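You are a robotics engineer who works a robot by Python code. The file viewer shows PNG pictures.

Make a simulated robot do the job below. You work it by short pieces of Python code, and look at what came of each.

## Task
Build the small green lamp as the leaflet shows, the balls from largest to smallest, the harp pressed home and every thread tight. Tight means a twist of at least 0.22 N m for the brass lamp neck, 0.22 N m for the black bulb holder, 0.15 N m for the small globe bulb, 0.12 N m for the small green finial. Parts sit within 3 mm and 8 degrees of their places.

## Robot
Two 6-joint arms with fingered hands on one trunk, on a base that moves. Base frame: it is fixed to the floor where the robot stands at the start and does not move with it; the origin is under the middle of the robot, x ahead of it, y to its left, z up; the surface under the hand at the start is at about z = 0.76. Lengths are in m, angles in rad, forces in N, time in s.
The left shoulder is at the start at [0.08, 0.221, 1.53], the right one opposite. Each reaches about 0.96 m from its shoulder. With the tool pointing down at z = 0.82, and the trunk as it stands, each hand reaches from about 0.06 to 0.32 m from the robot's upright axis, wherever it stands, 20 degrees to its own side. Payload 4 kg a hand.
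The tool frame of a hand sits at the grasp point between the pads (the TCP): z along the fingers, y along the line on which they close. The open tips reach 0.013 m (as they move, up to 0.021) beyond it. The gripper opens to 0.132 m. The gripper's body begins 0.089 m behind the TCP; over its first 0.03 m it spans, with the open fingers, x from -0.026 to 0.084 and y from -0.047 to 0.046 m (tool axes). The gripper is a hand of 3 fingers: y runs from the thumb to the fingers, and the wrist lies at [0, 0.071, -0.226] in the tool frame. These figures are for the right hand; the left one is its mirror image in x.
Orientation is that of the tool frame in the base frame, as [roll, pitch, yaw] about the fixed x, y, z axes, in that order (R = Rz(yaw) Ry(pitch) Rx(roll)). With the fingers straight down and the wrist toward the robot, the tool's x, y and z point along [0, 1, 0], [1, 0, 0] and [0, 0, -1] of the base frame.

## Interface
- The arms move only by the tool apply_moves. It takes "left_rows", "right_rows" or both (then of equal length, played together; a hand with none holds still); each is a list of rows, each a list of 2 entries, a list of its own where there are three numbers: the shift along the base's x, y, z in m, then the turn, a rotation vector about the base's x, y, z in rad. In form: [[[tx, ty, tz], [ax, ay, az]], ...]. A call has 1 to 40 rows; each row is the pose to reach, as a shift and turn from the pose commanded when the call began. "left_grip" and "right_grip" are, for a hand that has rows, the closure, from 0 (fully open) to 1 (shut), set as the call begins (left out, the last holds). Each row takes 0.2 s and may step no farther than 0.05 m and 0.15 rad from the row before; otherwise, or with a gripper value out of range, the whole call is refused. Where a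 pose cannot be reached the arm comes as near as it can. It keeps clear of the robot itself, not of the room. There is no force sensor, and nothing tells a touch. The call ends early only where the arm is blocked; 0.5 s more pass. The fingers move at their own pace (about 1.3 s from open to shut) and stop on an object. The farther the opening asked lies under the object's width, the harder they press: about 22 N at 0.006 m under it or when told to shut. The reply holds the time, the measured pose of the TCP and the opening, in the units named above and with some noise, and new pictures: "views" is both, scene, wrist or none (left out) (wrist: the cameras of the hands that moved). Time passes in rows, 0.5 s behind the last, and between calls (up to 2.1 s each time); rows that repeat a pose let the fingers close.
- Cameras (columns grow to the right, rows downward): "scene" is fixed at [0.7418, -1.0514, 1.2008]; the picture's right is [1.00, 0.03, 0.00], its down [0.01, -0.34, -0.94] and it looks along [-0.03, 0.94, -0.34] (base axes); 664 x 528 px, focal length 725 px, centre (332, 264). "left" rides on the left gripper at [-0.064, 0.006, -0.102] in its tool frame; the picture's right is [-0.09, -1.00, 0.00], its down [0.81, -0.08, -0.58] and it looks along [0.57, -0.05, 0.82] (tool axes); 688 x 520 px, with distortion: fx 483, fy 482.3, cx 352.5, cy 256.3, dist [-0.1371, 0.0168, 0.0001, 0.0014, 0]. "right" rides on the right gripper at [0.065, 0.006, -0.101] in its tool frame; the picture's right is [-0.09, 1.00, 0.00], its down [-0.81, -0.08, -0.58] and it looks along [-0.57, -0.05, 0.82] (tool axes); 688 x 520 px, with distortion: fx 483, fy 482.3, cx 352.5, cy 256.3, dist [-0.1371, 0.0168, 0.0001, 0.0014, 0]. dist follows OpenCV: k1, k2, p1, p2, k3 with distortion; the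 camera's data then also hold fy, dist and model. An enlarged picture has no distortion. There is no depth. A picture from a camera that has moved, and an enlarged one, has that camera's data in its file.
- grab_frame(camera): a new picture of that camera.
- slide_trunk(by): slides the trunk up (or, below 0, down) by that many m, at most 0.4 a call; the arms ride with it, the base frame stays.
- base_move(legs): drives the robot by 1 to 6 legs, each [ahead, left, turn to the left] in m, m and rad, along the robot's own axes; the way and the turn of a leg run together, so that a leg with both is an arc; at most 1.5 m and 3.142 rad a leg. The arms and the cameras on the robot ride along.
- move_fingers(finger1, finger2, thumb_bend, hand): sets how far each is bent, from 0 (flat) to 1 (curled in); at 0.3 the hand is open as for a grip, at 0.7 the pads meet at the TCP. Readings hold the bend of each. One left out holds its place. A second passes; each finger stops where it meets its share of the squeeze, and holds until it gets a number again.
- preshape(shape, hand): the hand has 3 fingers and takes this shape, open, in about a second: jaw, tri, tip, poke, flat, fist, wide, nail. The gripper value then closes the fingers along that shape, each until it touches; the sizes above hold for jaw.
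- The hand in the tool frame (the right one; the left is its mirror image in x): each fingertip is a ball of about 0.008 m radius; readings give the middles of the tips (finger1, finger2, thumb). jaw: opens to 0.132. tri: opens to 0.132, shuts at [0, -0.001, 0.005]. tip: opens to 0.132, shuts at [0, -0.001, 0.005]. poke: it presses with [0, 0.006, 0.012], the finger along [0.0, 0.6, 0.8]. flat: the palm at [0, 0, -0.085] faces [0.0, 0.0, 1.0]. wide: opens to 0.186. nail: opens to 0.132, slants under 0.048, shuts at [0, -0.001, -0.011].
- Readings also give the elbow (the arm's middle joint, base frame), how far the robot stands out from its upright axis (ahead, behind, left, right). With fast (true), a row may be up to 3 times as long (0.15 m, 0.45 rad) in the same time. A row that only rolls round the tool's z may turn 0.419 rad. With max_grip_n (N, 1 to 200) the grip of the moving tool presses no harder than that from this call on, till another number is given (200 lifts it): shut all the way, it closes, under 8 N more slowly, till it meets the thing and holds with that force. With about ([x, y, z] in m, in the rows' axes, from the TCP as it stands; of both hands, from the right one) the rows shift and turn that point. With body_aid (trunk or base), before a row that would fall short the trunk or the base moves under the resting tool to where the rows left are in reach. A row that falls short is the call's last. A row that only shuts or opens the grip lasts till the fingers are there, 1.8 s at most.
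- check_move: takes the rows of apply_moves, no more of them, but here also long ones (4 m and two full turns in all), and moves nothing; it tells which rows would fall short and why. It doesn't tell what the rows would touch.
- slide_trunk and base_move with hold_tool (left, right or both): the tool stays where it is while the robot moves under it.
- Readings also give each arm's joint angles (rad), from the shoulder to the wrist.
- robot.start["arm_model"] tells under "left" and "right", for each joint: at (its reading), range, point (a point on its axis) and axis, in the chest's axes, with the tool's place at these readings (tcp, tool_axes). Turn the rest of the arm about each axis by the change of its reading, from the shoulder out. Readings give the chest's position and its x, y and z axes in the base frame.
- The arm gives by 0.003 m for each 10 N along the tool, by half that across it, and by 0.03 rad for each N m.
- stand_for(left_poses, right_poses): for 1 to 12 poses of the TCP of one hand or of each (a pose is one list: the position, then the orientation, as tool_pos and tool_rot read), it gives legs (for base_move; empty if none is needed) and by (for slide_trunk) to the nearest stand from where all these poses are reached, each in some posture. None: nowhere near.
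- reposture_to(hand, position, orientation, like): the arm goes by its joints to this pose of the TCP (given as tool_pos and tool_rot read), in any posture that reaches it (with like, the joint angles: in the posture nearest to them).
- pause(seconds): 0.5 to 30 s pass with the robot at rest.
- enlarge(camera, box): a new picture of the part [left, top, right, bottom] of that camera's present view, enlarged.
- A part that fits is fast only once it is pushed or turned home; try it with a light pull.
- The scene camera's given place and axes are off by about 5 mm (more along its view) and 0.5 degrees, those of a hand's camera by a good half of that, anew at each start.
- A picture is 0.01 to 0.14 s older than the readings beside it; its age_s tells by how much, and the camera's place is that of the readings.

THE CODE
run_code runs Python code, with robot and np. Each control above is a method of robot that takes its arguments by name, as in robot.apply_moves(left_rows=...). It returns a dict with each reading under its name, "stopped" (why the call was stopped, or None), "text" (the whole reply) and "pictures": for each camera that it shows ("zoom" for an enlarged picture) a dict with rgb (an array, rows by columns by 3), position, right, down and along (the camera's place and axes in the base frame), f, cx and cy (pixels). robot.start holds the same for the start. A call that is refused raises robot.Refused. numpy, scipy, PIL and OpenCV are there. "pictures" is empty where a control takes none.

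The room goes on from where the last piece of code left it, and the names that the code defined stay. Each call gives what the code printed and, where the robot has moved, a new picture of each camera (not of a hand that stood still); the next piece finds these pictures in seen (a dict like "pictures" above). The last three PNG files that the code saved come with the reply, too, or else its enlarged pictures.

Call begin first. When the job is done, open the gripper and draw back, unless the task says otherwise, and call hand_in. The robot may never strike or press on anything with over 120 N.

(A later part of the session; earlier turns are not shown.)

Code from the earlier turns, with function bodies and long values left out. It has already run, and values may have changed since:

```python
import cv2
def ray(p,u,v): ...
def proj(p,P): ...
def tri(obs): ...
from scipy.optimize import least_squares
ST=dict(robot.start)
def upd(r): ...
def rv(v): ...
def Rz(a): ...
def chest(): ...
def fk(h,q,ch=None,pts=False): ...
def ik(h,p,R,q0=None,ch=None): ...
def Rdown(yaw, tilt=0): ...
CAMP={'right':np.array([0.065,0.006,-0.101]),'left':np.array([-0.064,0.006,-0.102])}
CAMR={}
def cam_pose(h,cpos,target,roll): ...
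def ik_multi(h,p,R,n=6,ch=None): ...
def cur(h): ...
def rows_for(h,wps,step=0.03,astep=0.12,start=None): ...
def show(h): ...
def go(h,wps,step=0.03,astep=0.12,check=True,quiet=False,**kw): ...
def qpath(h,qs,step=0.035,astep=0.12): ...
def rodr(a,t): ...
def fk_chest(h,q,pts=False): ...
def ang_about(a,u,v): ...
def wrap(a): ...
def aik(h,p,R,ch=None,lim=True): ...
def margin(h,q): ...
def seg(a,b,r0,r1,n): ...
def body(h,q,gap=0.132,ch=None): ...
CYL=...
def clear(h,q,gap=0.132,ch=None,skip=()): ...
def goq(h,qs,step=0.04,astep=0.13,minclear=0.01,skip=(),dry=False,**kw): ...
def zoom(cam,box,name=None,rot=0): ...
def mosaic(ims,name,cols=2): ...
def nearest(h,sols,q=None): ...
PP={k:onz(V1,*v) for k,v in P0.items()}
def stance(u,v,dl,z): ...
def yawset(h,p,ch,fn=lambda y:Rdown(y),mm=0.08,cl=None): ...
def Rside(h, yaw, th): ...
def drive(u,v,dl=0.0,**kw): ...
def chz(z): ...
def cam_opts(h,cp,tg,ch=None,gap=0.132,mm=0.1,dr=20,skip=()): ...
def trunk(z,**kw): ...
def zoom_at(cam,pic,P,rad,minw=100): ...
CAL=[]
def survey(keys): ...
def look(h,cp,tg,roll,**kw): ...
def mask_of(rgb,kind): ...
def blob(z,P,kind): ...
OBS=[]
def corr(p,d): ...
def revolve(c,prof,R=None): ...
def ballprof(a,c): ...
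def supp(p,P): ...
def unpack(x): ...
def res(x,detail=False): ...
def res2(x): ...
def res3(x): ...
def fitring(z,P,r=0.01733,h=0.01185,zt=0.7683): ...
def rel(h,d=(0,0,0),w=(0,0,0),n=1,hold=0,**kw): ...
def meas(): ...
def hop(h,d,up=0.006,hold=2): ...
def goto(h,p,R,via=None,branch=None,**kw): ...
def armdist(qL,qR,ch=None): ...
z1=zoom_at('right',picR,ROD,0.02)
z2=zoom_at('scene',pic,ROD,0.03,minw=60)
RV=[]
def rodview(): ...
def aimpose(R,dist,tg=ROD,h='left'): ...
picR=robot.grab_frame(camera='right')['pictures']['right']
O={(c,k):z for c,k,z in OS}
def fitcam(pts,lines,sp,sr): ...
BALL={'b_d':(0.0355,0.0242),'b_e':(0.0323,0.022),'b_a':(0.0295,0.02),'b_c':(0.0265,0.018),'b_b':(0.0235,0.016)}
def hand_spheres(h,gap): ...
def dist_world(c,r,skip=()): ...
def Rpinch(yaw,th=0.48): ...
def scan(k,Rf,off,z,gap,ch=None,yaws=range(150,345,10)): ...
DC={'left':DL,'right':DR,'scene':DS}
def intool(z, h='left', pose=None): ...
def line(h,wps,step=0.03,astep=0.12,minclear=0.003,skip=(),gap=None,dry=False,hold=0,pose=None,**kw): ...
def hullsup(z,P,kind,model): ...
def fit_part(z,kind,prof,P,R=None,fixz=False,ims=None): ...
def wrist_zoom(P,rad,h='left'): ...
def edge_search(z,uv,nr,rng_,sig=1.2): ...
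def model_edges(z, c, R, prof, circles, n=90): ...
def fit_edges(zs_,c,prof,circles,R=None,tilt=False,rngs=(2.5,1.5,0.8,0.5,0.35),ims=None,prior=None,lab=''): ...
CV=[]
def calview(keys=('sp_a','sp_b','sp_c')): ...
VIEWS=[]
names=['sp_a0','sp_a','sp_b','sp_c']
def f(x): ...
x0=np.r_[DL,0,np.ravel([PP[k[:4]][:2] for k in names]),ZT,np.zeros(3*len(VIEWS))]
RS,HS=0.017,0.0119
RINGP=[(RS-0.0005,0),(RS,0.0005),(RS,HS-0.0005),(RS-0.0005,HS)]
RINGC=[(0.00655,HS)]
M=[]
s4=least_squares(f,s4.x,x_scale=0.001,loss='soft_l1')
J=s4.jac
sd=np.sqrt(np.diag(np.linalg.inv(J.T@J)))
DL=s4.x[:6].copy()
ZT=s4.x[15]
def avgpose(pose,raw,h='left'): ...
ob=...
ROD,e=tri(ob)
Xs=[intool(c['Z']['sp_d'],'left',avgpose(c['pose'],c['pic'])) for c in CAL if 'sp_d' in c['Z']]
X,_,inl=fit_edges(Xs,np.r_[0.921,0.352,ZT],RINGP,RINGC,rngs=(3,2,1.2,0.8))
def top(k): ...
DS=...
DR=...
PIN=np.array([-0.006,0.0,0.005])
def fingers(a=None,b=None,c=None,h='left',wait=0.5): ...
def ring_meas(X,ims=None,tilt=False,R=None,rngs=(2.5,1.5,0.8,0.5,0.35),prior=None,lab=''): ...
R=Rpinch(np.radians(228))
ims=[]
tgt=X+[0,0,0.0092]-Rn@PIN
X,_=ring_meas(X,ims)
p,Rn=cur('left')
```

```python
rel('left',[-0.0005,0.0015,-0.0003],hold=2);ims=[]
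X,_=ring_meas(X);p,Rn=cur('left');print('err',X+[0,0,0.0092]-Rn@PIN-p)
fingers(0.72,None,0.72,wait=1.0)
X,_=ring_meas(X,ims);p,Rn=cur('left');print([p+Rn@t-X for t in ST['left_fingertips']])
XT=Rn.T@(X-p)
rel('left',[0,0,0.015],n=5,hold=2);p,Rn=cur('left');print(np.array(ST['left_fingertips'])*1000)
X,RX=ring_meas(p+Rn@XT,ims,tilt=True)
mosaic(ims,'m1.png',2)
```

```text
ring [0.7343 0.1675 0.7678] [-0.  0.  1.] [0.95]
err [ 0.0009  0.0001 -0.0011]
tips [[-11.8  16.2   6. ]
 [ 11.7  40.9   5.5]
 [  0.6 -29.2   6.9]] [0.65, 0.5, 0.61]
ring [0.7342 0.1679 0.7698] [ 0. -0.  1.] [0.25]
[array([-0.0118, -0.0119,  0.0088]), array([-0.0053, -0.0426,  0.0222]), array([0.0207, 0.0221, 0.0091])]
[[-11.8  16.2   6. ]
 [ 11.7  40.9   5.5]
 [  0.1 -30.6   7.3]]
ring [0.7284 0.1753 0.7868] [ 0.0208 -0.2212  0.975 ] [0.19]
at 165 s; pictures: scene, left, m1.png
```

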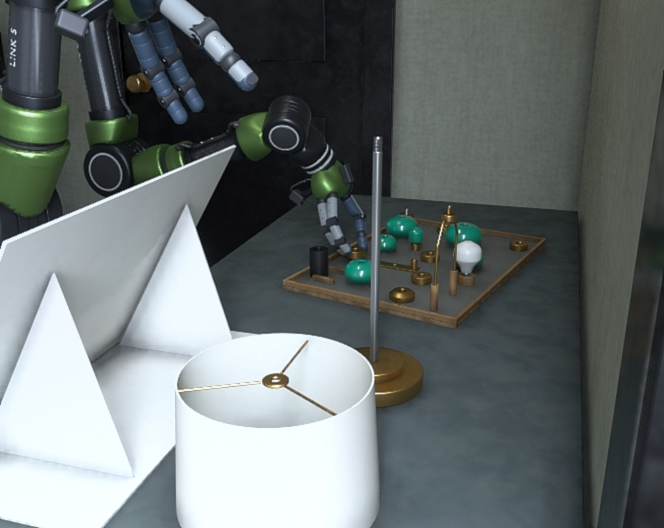

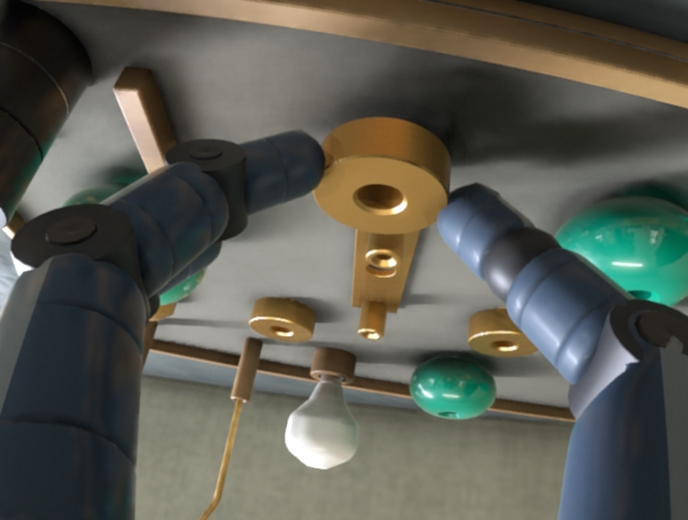

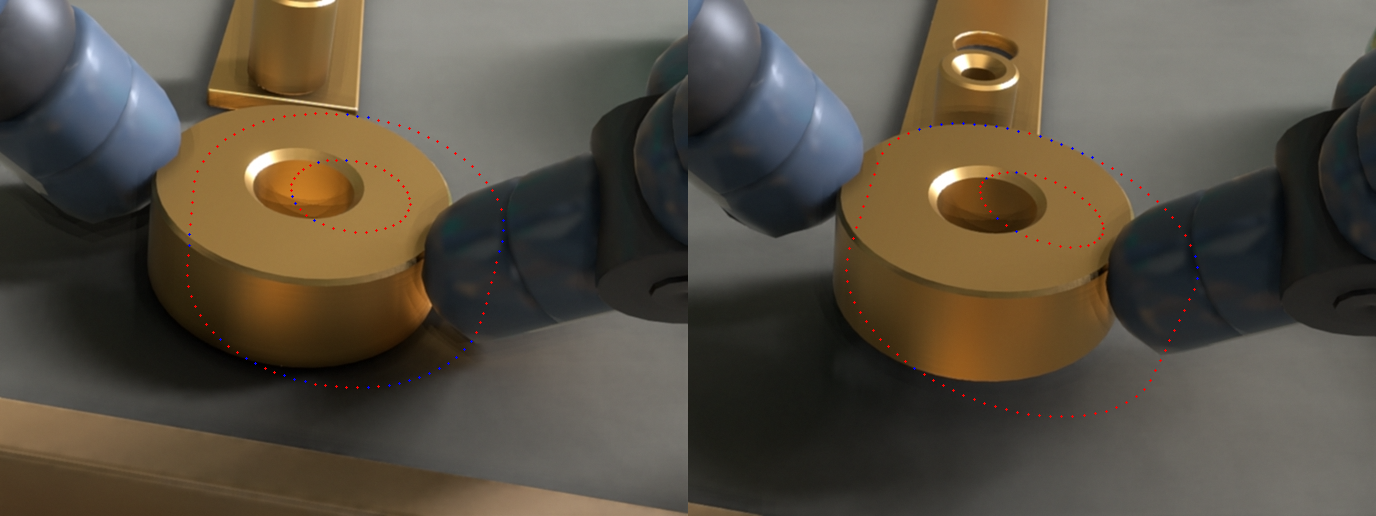

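```python
def held_ring(ims=None):
    p,Rn=cur('left');T=np.array(ST['left_fingertips']);c0=p+Rn@((T[0]+T[2])/2)-[0,0,0.0095]
    X,RX=ring_meas(c0,rngs=(2.5,1.5,0.8,0.5),prior=[30,30,30]);X,RX=ring_meas(X,ims,tilt=True,rngs=(1.0,0.6,0.4,0.3))
    return Rn.T@(X-p),Rn.T@RX
ims=[];XT,RT=held_ring(ims);print(XT,RT[:,2])
rel('left',[0,0,0.10],n=6)
R=Rpinch(np.radians(150));tgt=ROD+[0,0,0.008]-R@XT
line('left',[([0.76,0.02,1.05],Rpinch(np.radians(195))),(tgt+[0,0.06,0.02],R),(tgt+[0,0,0.005],R)],step=0.025,astep=0.1,hold=3,minclear=-0.01);show('left')
XT,RT=held_ring(ims);print(XT,RT[:,2])
mosaic(ims,'m1.png',2)
```

```text
ring [0.7417 0.1721 0.7782] [0. 0. 1.] [0.71]
ring [0.7414 0.1721 0.7782] [0.0255 0.0093 0.9996] [0.9]
[-0.0088 -0.0068  0.0177] [ 0.4623  0.0888 -0.8823]
line 21 clear (0.022, 'rod') margin 0.12 arms 0.141
left pos [ 0.7605 -0.2526  1.0925] rot [ 3.019 -0.467 -1.827] gap 0.0323 q [-0.452  0.991  0.     1.264  0.087 -1.532 -2.498] t 171.3
ring [ 0.7647 -0.2558  1.0709] [ 0. -0.  1.] [0.61]
ring [ 0.7649 -0.254   1.072 ] [ 0.0014 -0.0508  0.9987] [0.93]
[-0.009  -0.0068  0.0177] [ 0.4931  0.0922 -0.865 ]
at 171 s; pictures: scene, left, m1.png
```

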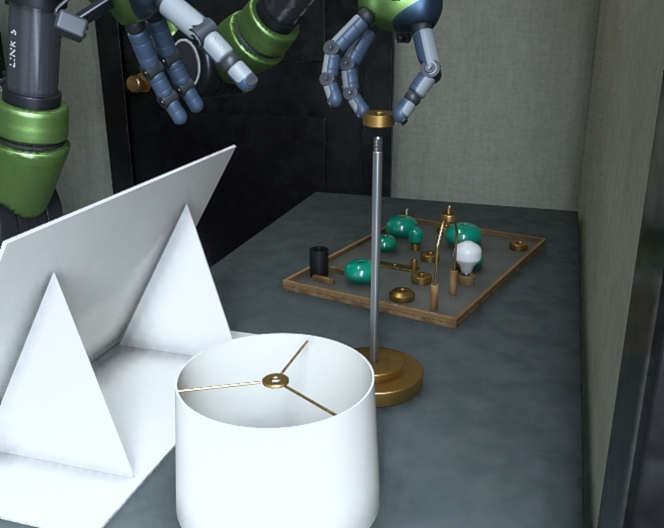

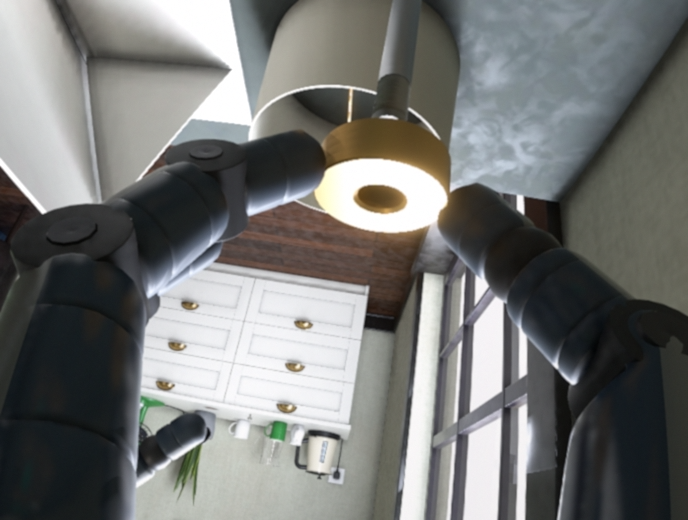

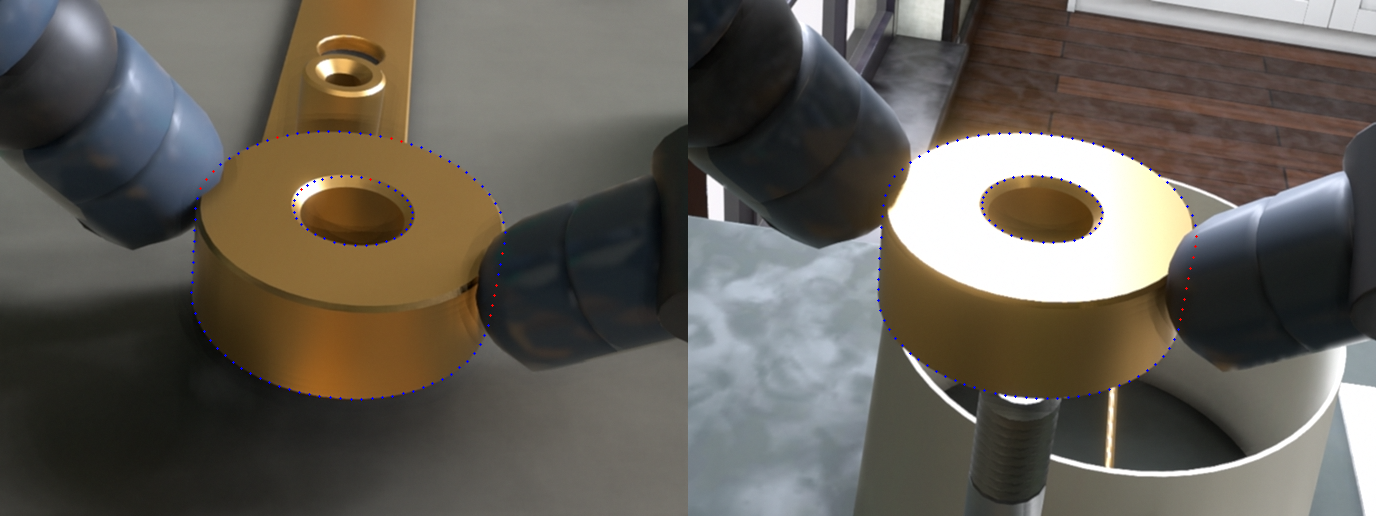

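```python
RODP=[(0.00495,-0.03),(0.00495,-0.002),(0.004,0)]
def obs_zoom(cam,P,rad):
    raw=robot.grab_frame(camera=cam)['pictures'][cam];return corr(zoom_at(cam,corr(raw,DC[cam]),P,rad,minw=70),DC[cam])
def shifted(z,d): q=dict(z);q['position']=z['position']+d;return q
def anchor(z,P,prof,circles,ims=None,rngs=(2.0,1.0,0.6,0.4)):
    # shift the camera so that a known fixed part shows where it should
    best=None
    for du in(0,-0.0015,0.0015):
        X,_,inl=fit_edges(z,P+du*np.array(z['right']),prof,circles,rngs=rngs,prior=[5,5,5])
        if best is None or inl[0]>best[1][0]: best=(X,inl)
    X,inl=best;u=(P-z['position']);dist=np.linalg.norm(u);u/=dist;v=X-z['position'];X=z['position']+v*dist/np.linalg.norm(v)
    z=shifted(z,P-X);print('anchor shift',(P-X)*1000,inl)
    if ims is not None: fit_edges(z,P,prof,circles,rngs=(0.4,),prior=[1e6]*3,ims=ims)
    return z
def observe(c0,prof,circles,rad=0.03,ims=None,R=None,tilt=True,ref=None,rngs=(2,1.2,0.7,0.4),cams=('scene','right'),showref=False):
    P,rp,rc=ref or (ROD,RODP,[(0.004,0)])
    zs_=[anchor(obs_zoom(c,(P+c0)/2,rad),P,rp,rc,ims if showref else None) for c in cams]
    X,RX,inl=fit_edges(zs_,c0,prof,circles,R=R,tilt=tilt,ims=ims,rngs=rngs);print('part - ref',(X-P)*1000,'axis',RX[:,2],inl);return X,RX
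p,Rn=cur('left');ims=[];X,RX=observe(p+Rn@XT,RINGP,[],ims=ims,R=Rn@RT,showref=True);print('by hand',(p+Rn@XT-ROD)*1000)
mosaic(ims,'m1.png',2)
```

```text
anchor shift [ 0.1528 -0.0185 -0.0808] [0.69]
anchor shift [0.5162 0.1937 1.406 ] [0.78]
part - ref [ 0.7147  1.0084 13.1968] axis [ 0.0139 -0.0614  0.998 ] [0.88, 0.83]
by hand [ 1.1187  2.5171 13.4807]
at 171 s; pictures: m1.png
```

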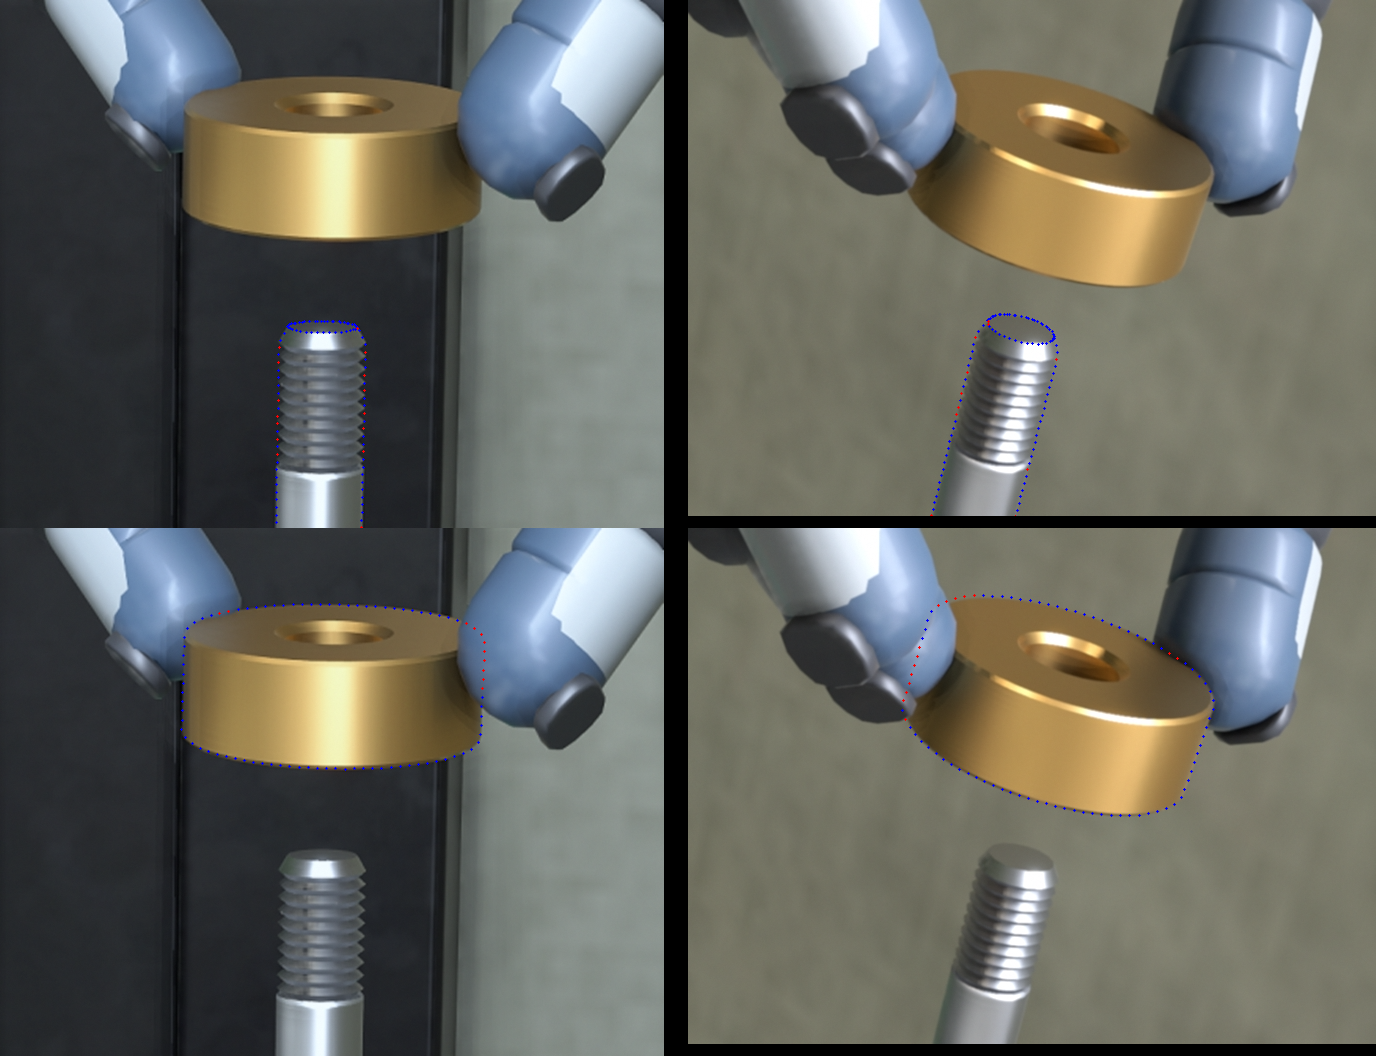

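```python
def adjust(X,RX,target,h='left',level=1.0,n=None,hold=2,**kw):
    p,Rn=cur(h);w=np.cross(RX[:,2],[0,0,1.])*level;d=np.array(target)-X
    n=n or max(1,int(np.ceil(max(np.linalg.norm(d)/0.01,np.linalg.norm(w)/0.05))))
    return rel(h,d,w,n=n,hold=hold,about=(X-p).tolist(),**kw)
adjust(X,RX,ROD+[0,0,0.003]);p,Rn=cur('left')
ims=[];X,RX=observe(ROD+[0,0,0.003],RINGP,[],ims=ims);print('by hand',(p+Rn@XT-ROD)*1000)
if np.linalg.norm((X-ROD)[:2])>0.0006:
    adjust(X,RX,ROD+[0,0,0.002],level=0);ims=[];X,RX=observe(ROD+[0,0,0.002],RINGP,[],ims=ims);p,Rn=cur('left');print('by hand',(p+Rn@XT-ROD)*1000)
mosaic(ims,'m1.png',2)
```

```text
anchor shift [ 0.1126 -0.022  -0.1095] [0.66]
anchor shift [ 1.3555 -0.8275  2.2594] [0.43]
part - ref [-0.223  -0.6761  3.181 ] axis [-0.0305 -0.0007  0.9995] [0.63, 0.5]
by hand [0.2515 0.5515 3.8214]
anchor shift [0.164  0.3603 2.1692] [0.6]
anchor shift [-0.6919 -1.2251 -2.9831] [0.51]
part - ref [0.5426 0.26   3.0765] axis [-0.0099 -0.0085  0.9999] [0.9, 0.09]
by hand [1.6515 2.5515 1.2214]
at 173 s; pictures: scene, left, m1.png
```

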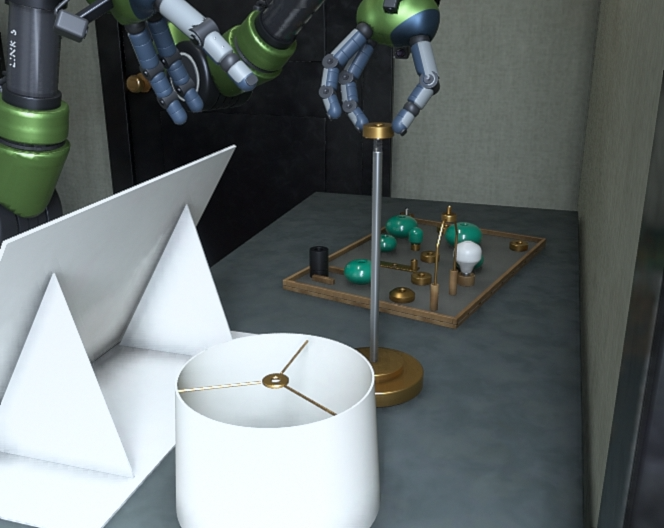

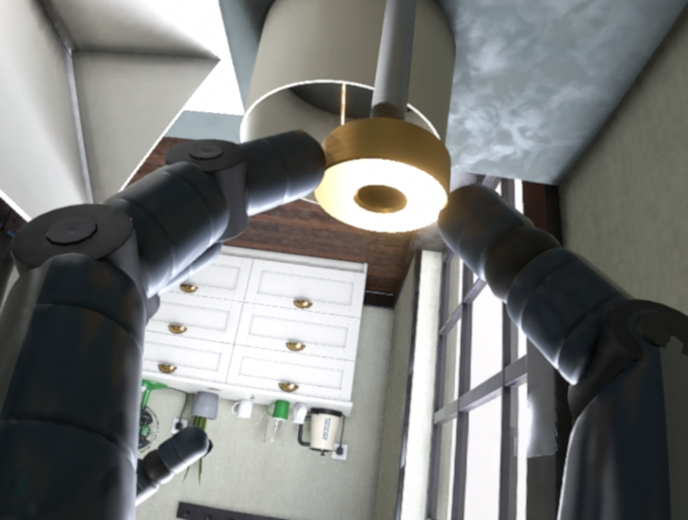

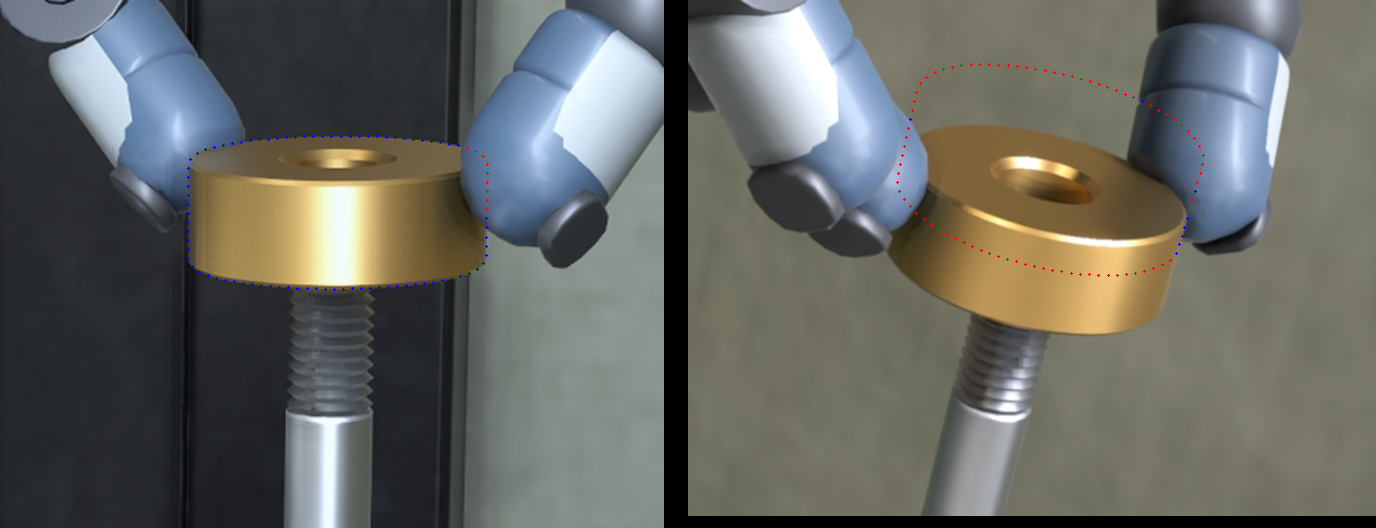

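```python
def anchor(z,P,prof,circles,ims=None,rngs=(2.0,1.0,0.6,0.4),cam=None):
    best=None
    for du in(0,-0.0015,0.0015):
        X,_,inl=fit_edges(z,P+du*np.array(z['right']),prof,circles,rngs=rngs,prior=[5,5,1e5])
        if best is None or inl[0]>best[1][0]: best=(X,inl)
    X,inl=best;u=(P-z['position'])*[1,1,0];u/=np.linalg.norm(u);n=np.cross([0,0,1.],u)
    v=(X-z['position'])*[1,1,0];d=-n*(n@v)*np.linalg.norm((P-z['position'])[:2])/np.linalg.norm(v)
    z=shifted(z,d);print(cam,'anchor %.2f'%((n@d)*1000),inl,end='; ')
    if ims is not None: fit_edges(z,P,prof,circles,rngs=(0.4,),prior=[1e6]*3,ims=ims)
    return z
CPOS={}
def obs_zoom(cam,P,rad):
    raw=robot.grab_frame(camera=cam)['pictures'][cam];z=corr(zoom_at(cam,corr(raw,DC[cam]),P,rad,minw=70),DC[cam])
    if cam in CPOS: z['position']=CPOS[cam].copy()
    return z
CPOS['right']=obs_zoom('right',ROD,0.03)['position']+np.array([0.5162,0.1937,1.406])/1000
SHAFT=(ROD-[0,0,0.0],[(0.005,-0.06),(0.005,0.03)],[])
def observe(c0,prof,circles,rad=0.03,ims=None,R=None,tilt=True,ref=None,rngs=(2,1.2,0.7,0.4),cams=('scene','right'),showref=False,mid=None):
    P,rp,rc=ref or (ROD,[(0.005,-0.06),(0.005,0.03)],[])
    zs_=[anchor(obs_zoom(c,(P+c0)/2 if mid is None else mid,rad),P,rp,rc,ims if showref else None,cam=c) for c in cams]
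    X,RX,inl=fit_edges(zs_,c0,prof,circles,R=R,tilt=tilt,ims=ims,rngs=rngs);print('part - ref',(X-P)*1000,'axis',RX[:,2],inl);return X,RX
ims=[];X,RX=observe(ROD+[0,0,0.001],RINGP,[],ims=ims,showref=True)
mosaic(ims,'m1.png',2)
```

```text
scene anchor -0.15 [0.28]; right anchor -0.76 [0.32]; part - ref [0.4666 0.3844 0.7921] axis [-0.0098 -0.0093  0.9999] [0.9, 0.56]
at 173 s; pictures: m1.png
```

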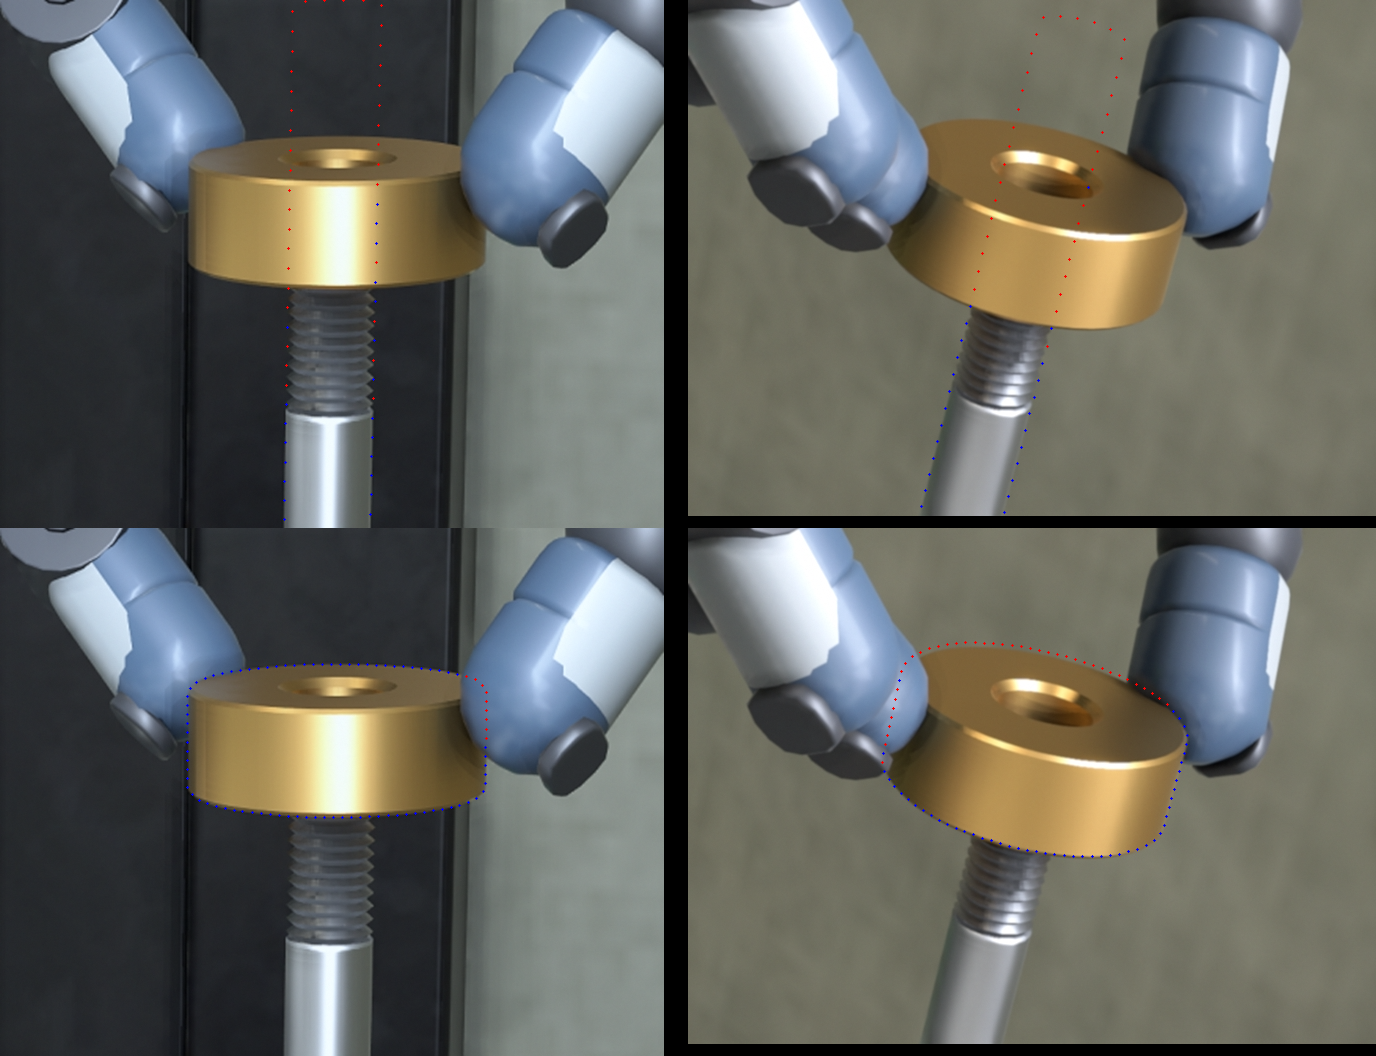

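```python
rows=[[[-0.0004,-0.0003,-0.0025*i],[0,0,0]] for i in range(1,11)]
r=upd(robot.apply_moves(left_rows=rows+[rows[-1]]*2));print(r['stopped']);show('left')
ims=[];X,RX=observe(ROD+[0,0,-0.024],RINGP,[],ims=ims,rad=0.04)
p,Rn=cur('left');print('by hand',(p+Rn@XT-ROD)*1000,np.array(ST['left_fingertips'])*1000)
mosaic(ims,'m1.png',2)
```

```text
None
left pos [ 0.7598 -0.2542  1.0562] rot [ 3.043 -0.52  -1.84 ] gap 0.0323 q [-0.442  0.899  0.     1.307  0.122 -1.438 -2.494] t 175.4
scene anchor -0.06 [0.38]; right anchor -0.57 [0.4]; part - ref [  0.5815  -0.1512 -23.6694] axis [-0.0164 -0.0534  0.9984] [0.83, 0.82]
by hand [  0.5515  -0.2485 -22.6786] [[-11.8  16.2   6. ]
 [ 11.7  40.9   5.5]
 [  0.1 -30.6   7.3]]
at 175 s; pictures: scene, left, m1.png
```

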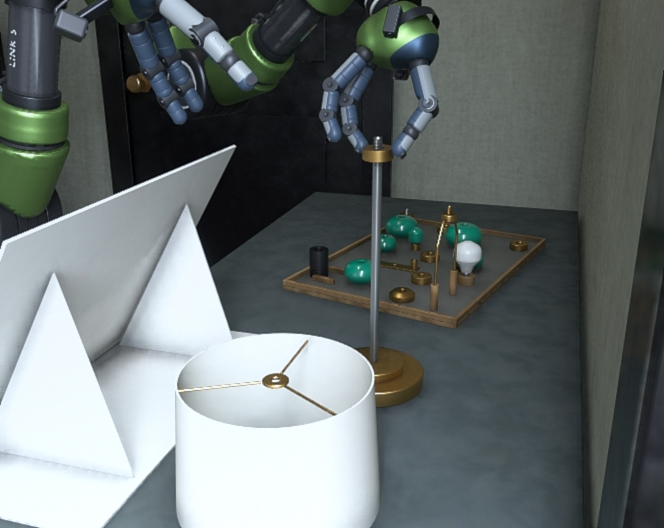

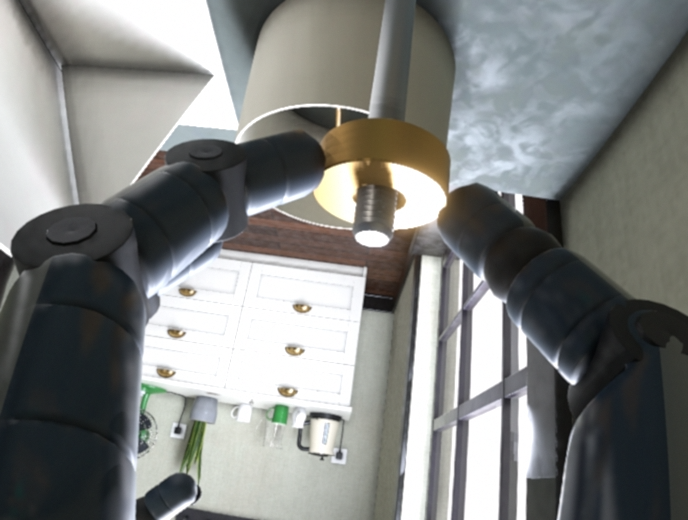

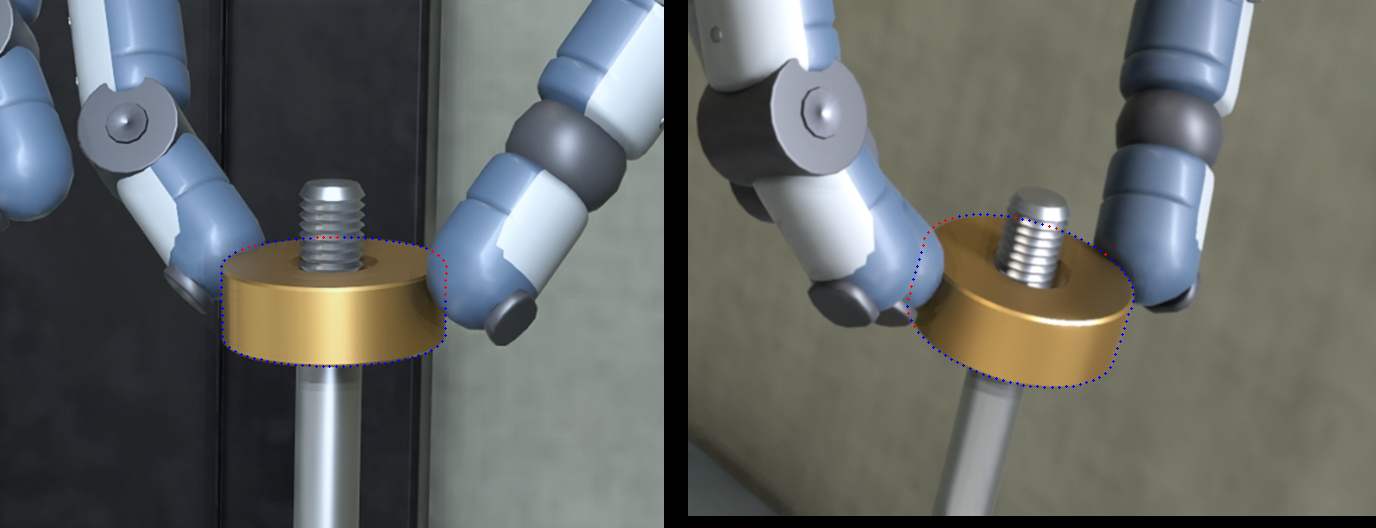

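```python
def tool_avg(h='left'):
    raw=robot.grab_frame(camera=h)['pictures'][h];return avgpose(cur(h),raw,h)
def rod_tip(ims=None,rad=0.03):
    zs_=[obs_zoom(c,ROD,rad) for c in('scene','right')]
    out=[]
    for z in zs_:
        X,_,inl=fit_edges(z,ROD,RODP,[(0.004,0)],rngs=(2,1,0.6,0.4),prior=[5,5,5],ims=ims)
        d=(proj(z,X)-proj(z,ROD))/z['f']*((ROD-z['position'])@z['along'])*1000;out.append((np.round(d,2),inl))
    print('rod tip shift',out)
def slide_to(zb,XT,step=0.012,off=(0,0),hold=2):
    p,Rn=tool_avg();X=p+Rn@XT;d=np.r_[ROD[:2]+off,zb]-X;print('slide',d*1000)
    n=max(2,int(np.ceil(abs(d[2])/step)));rows=[[[d[0]*min(1,2*i/n),d[1]*min(1,2*i/n),d[2]*i/n],[0,0,0]] for i in range(1,n+1)]
    r=upd(robot.apply_moves(left_rows=rows+[rows[-1]]*hold))
    if r['stopped']: print('STOPPED',r['stopped'])
    p,Rn=tool_avg();print('now',(p+Rn@XT-[ROD[0],ROD[1],0])*1000,clear('left',ST['left_joint angles'],ST['left_finger_gap'],skip=('rod','base','base2','table')))
slide_to(0.975,XT);rod_tip()
slide_to(0.915,XT);ims=[];rod_tip(ims,0.06)
zb1=obs_zoom('scene',np.r_[ROD[:2],0.785],0.06);zb2=obs_zoom('right',np.r_[ROD[:2],0.785],0.07)
mosaic(ims+[zb1['rgb'],zb2['rgb']],'m1.png',2)
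```

```text
slide [ -0.3362   0.2022 -60.6299]
now [ -0.3138   1.5478 976.4799] (0.085, 'board')
rod tip shift [(array([-0.13, -0.08]), [0.81]), (array([ 0.43, -0.03]), [0.89])]
slide [  0.3138  -1.5478 -61.4799]
now [ -0.3138   0.8478 912.8799] (0.058, 'board')
rod tip shift [(array([-0.07, -0.09]), [0.69]), (array([1.16, 0.01]), [0.68])]
at 179 s; pictures: scene, left, m1.png
```

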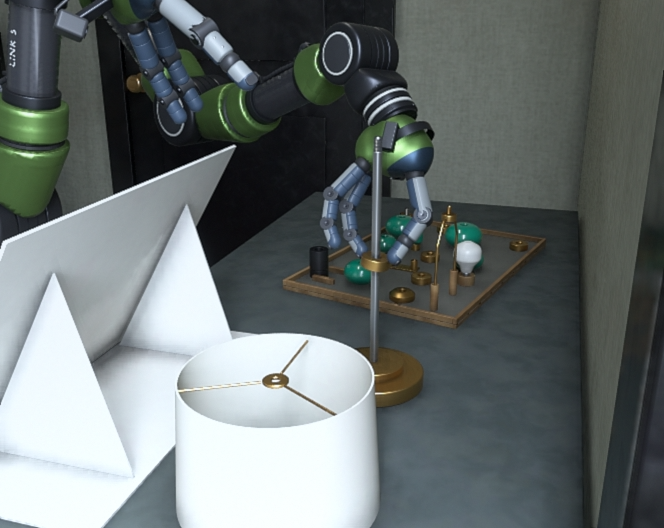

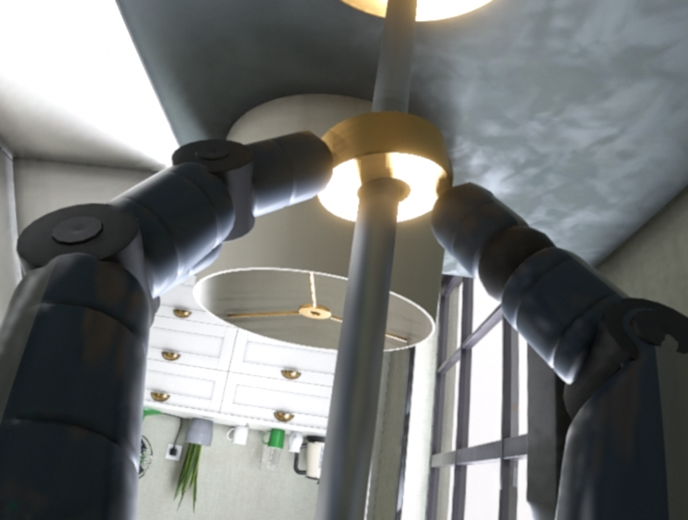

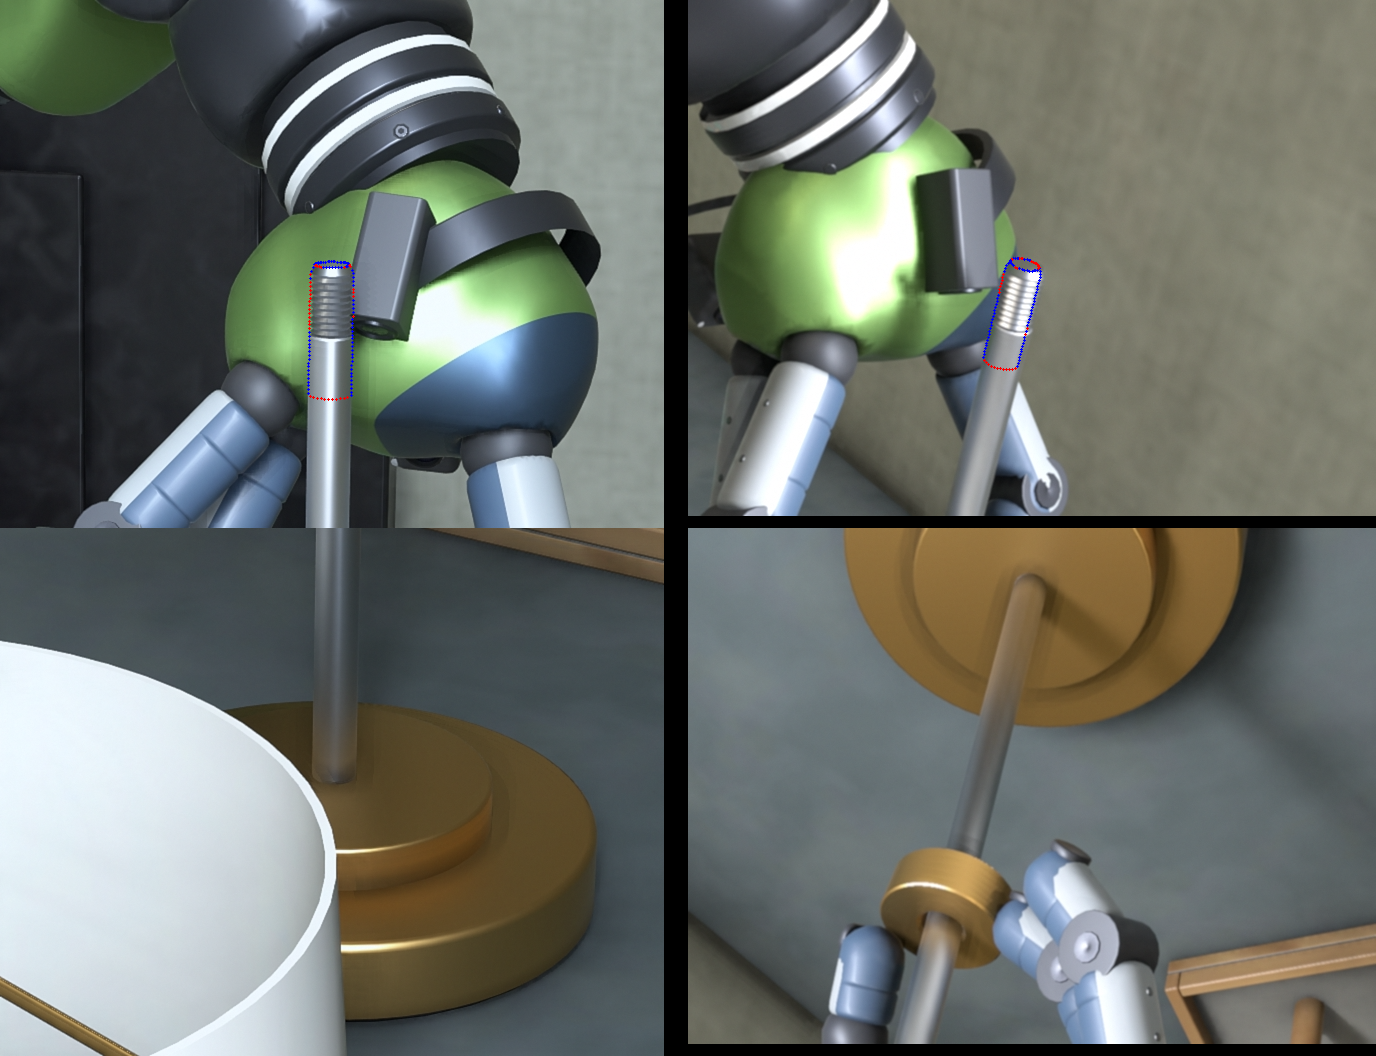

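```python
def height_on_axis(z,u,v,xy=None):
    o,d=ray(z,u,v);xy=ROD[:2] if xy is None else xy;t=((xy-o[:2])@d[:2])/(d[:2]@d[:2]);return (o+t*d)[2]
print('base top',height_on_axis(zb1,335,243),height_on_axis(zb2,1029-688,588-528))
print(np.array(ST['left_fingertips'])*1000);ims=[]
p,Rn=cur('left');X,RX=ring_meas(p+Rn@XT,ims,tilt=True);print('in tool',Rn.T@(X-p),XT,'moved',(X-p-Rn@XT)*1000,'from rod',(X-ROD)*1000)
ims.append(obs_zoom('scene',X,0.03)['rgb']);mosaic(ims,'m1.png',2)
```

```text
base top 0.7904884306724869 0.7919365763000439
[[-12.5  14.1   4.9]
 [ 11.7  40.9   5.5]
 [ -0.5 -28.4   6.7]]
ring [ 0.7619 -0.2554  0.9096] [ 0.1543 -0.0456  0.987 ] [0.75]
in tool [-0.01   -0.0058  0.0201] [-0.009  -0.0068  0.0177] moved [-1.2865  0.0533 -2.4409] from rod [  -1.935     1.1048 -148.9195]
at 179 s; pictures: m1.png
```

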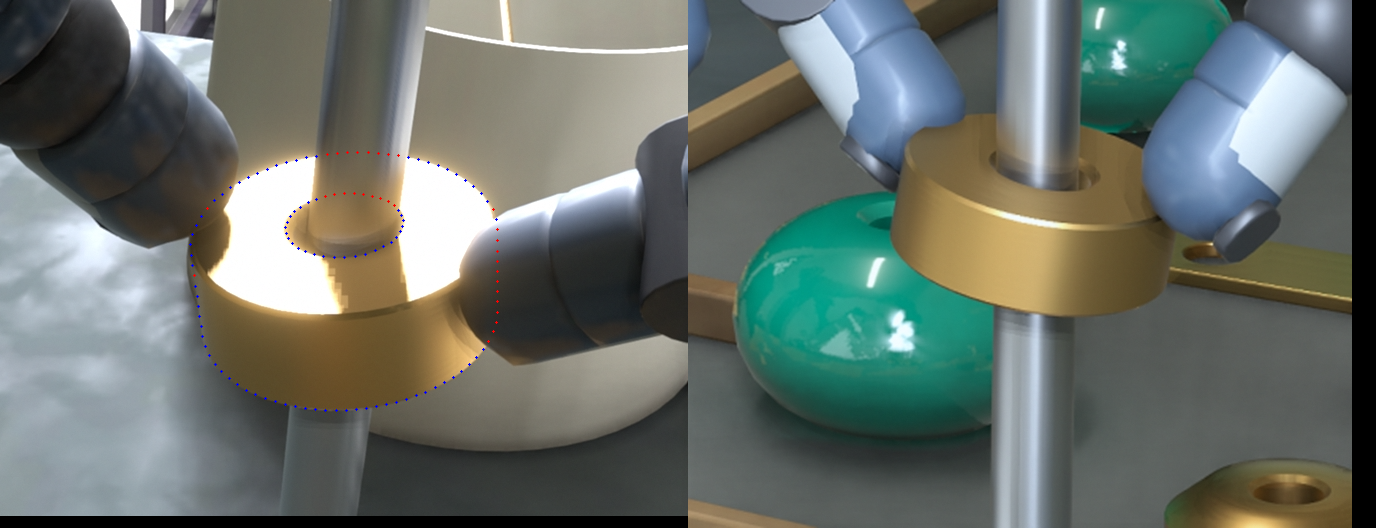

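```python
ZB=0.791
d=np.array([0.0006,-0.0008,ZB+0.004-0.9100])
rows=[[(d*f).tolist(),[0,0,0]] for f in(0.12,0.3,0.5,0.68,0.82,0.92,0.97,1,1)]
r=upd(robot.apply_moves(left_rows=rows));print(r['stopped'],np.array(ST['left_fingertips'])*1000);show('left')
ims=[];rod_tip();p,Rn=cur('left');ims.append(np.rot90(wrist_zoom(np.r_[ROD[:2],0.8],0.035)['rgb'],2));ims.append(obs_zoom('scene',np.r_[ROD[:2],0.8],0.035)['rgb']);mosaic(ims,'m1.png',2)
```

```text
None [[-12.   15.4   6.2]
 [ 11.7  40.9   5.5]
 [  0.3 -28.6   7.2]]
left pos [ 0.7594 -0.2551  0.8169] rot [ 3.042 -0.518 -1.84 ] gap 0.0286 q [-0.442  0.705  0.     0.948  0.154 -0.89  -2.573] t 181.2
rod tip shift [(array([-0.12, -0.07]), [0.79]), (array([0.53, 0.02]), [0.71])]
at 181 s; pictures: scene, left, m1.png
```

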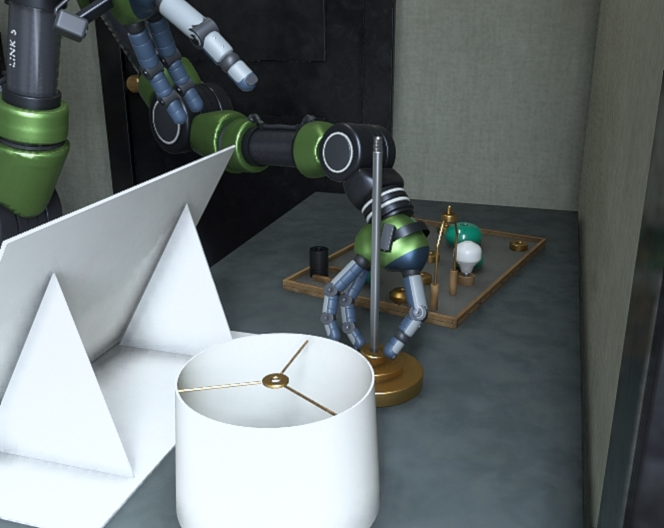

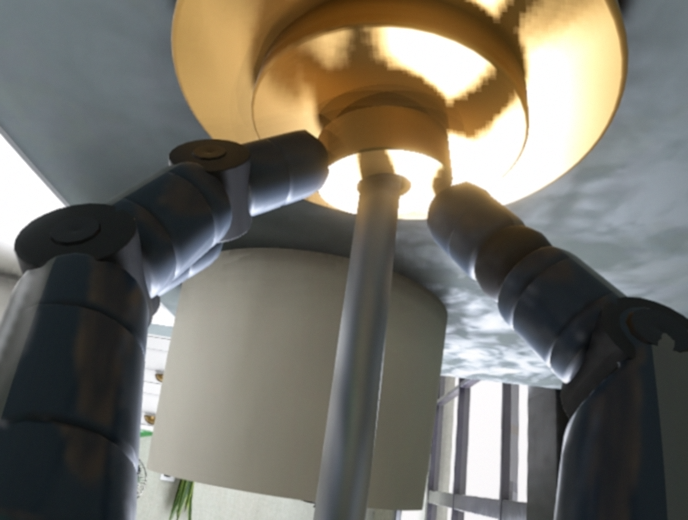

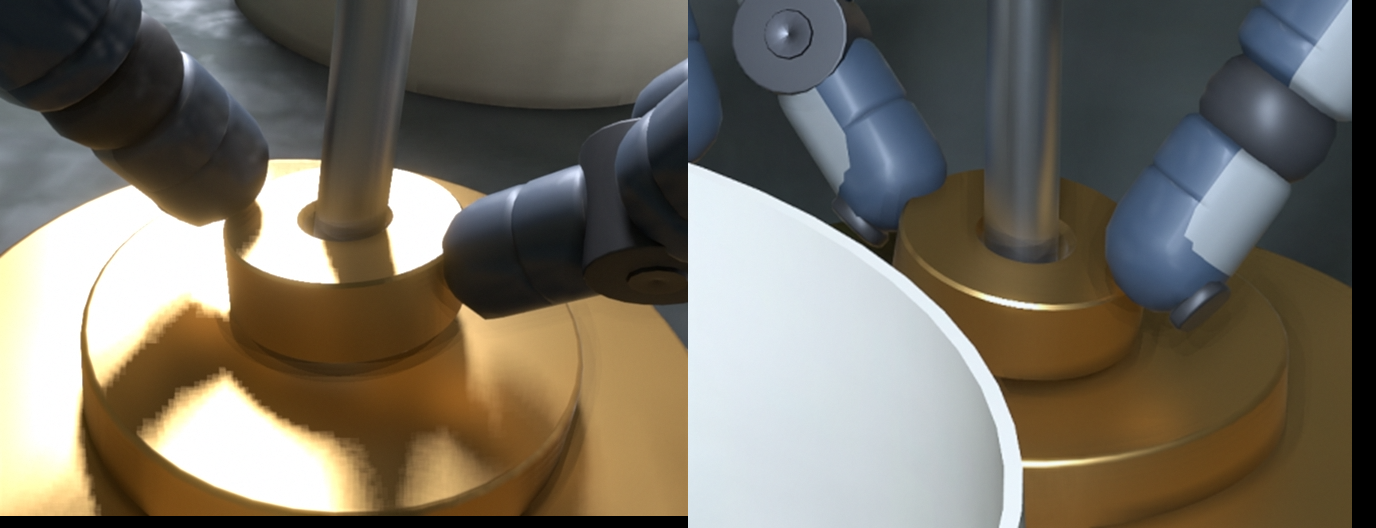

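```python
fingers(0.53,0.48,0.53,wait=0.5)
def retreat(up=0.02,back=0.08,zmin=0.93):
    p,Rn=cur('left');b=-Rn[:,0]*[1,1,0];b/=np.linalg.norm(b)
    p1=p+[0,0,up];p2=p1+b*back+[0,0,0.03];p3=p2.copy();p3[2]=max(p2[2]+0.01,zmin)
    return line('left',[(p1,Rn),(p2,Rn),(p3,Rn)],step=0.02,skip=('rod','base','base2','stack','table'),hold=1)
del CYL['sp_a']
retreat();ims=[]
zs_=[obs_zoom(c,np.r_[ROD[:2],0.8],0.035) for c in('scene','right')]
X,RX,inl=fit_edges(zs_[:1],np.r_[ROD[:2],ZB],RINGP,RINGC,ims=ims,prior=[100,1000,1]);print(X,inl)
ims.append(np.rot90(zs_[1]['rgb'],2));mosaic(ims,'m1.png',2)
```

```text
tips [[-11.5  36.5   5.4]
 [ 12.4  43.7   5.2]
 [ -0.5 -37.6   3.8]] [0.53, 0.48, 0.53]
line 11 clear (0.027, 'harp') margin 0.33 arms 0.167
[ 0.7643 -0.2565  0.7895] [0.59]
at 186 s; pictures: scene, left, m1.png
```

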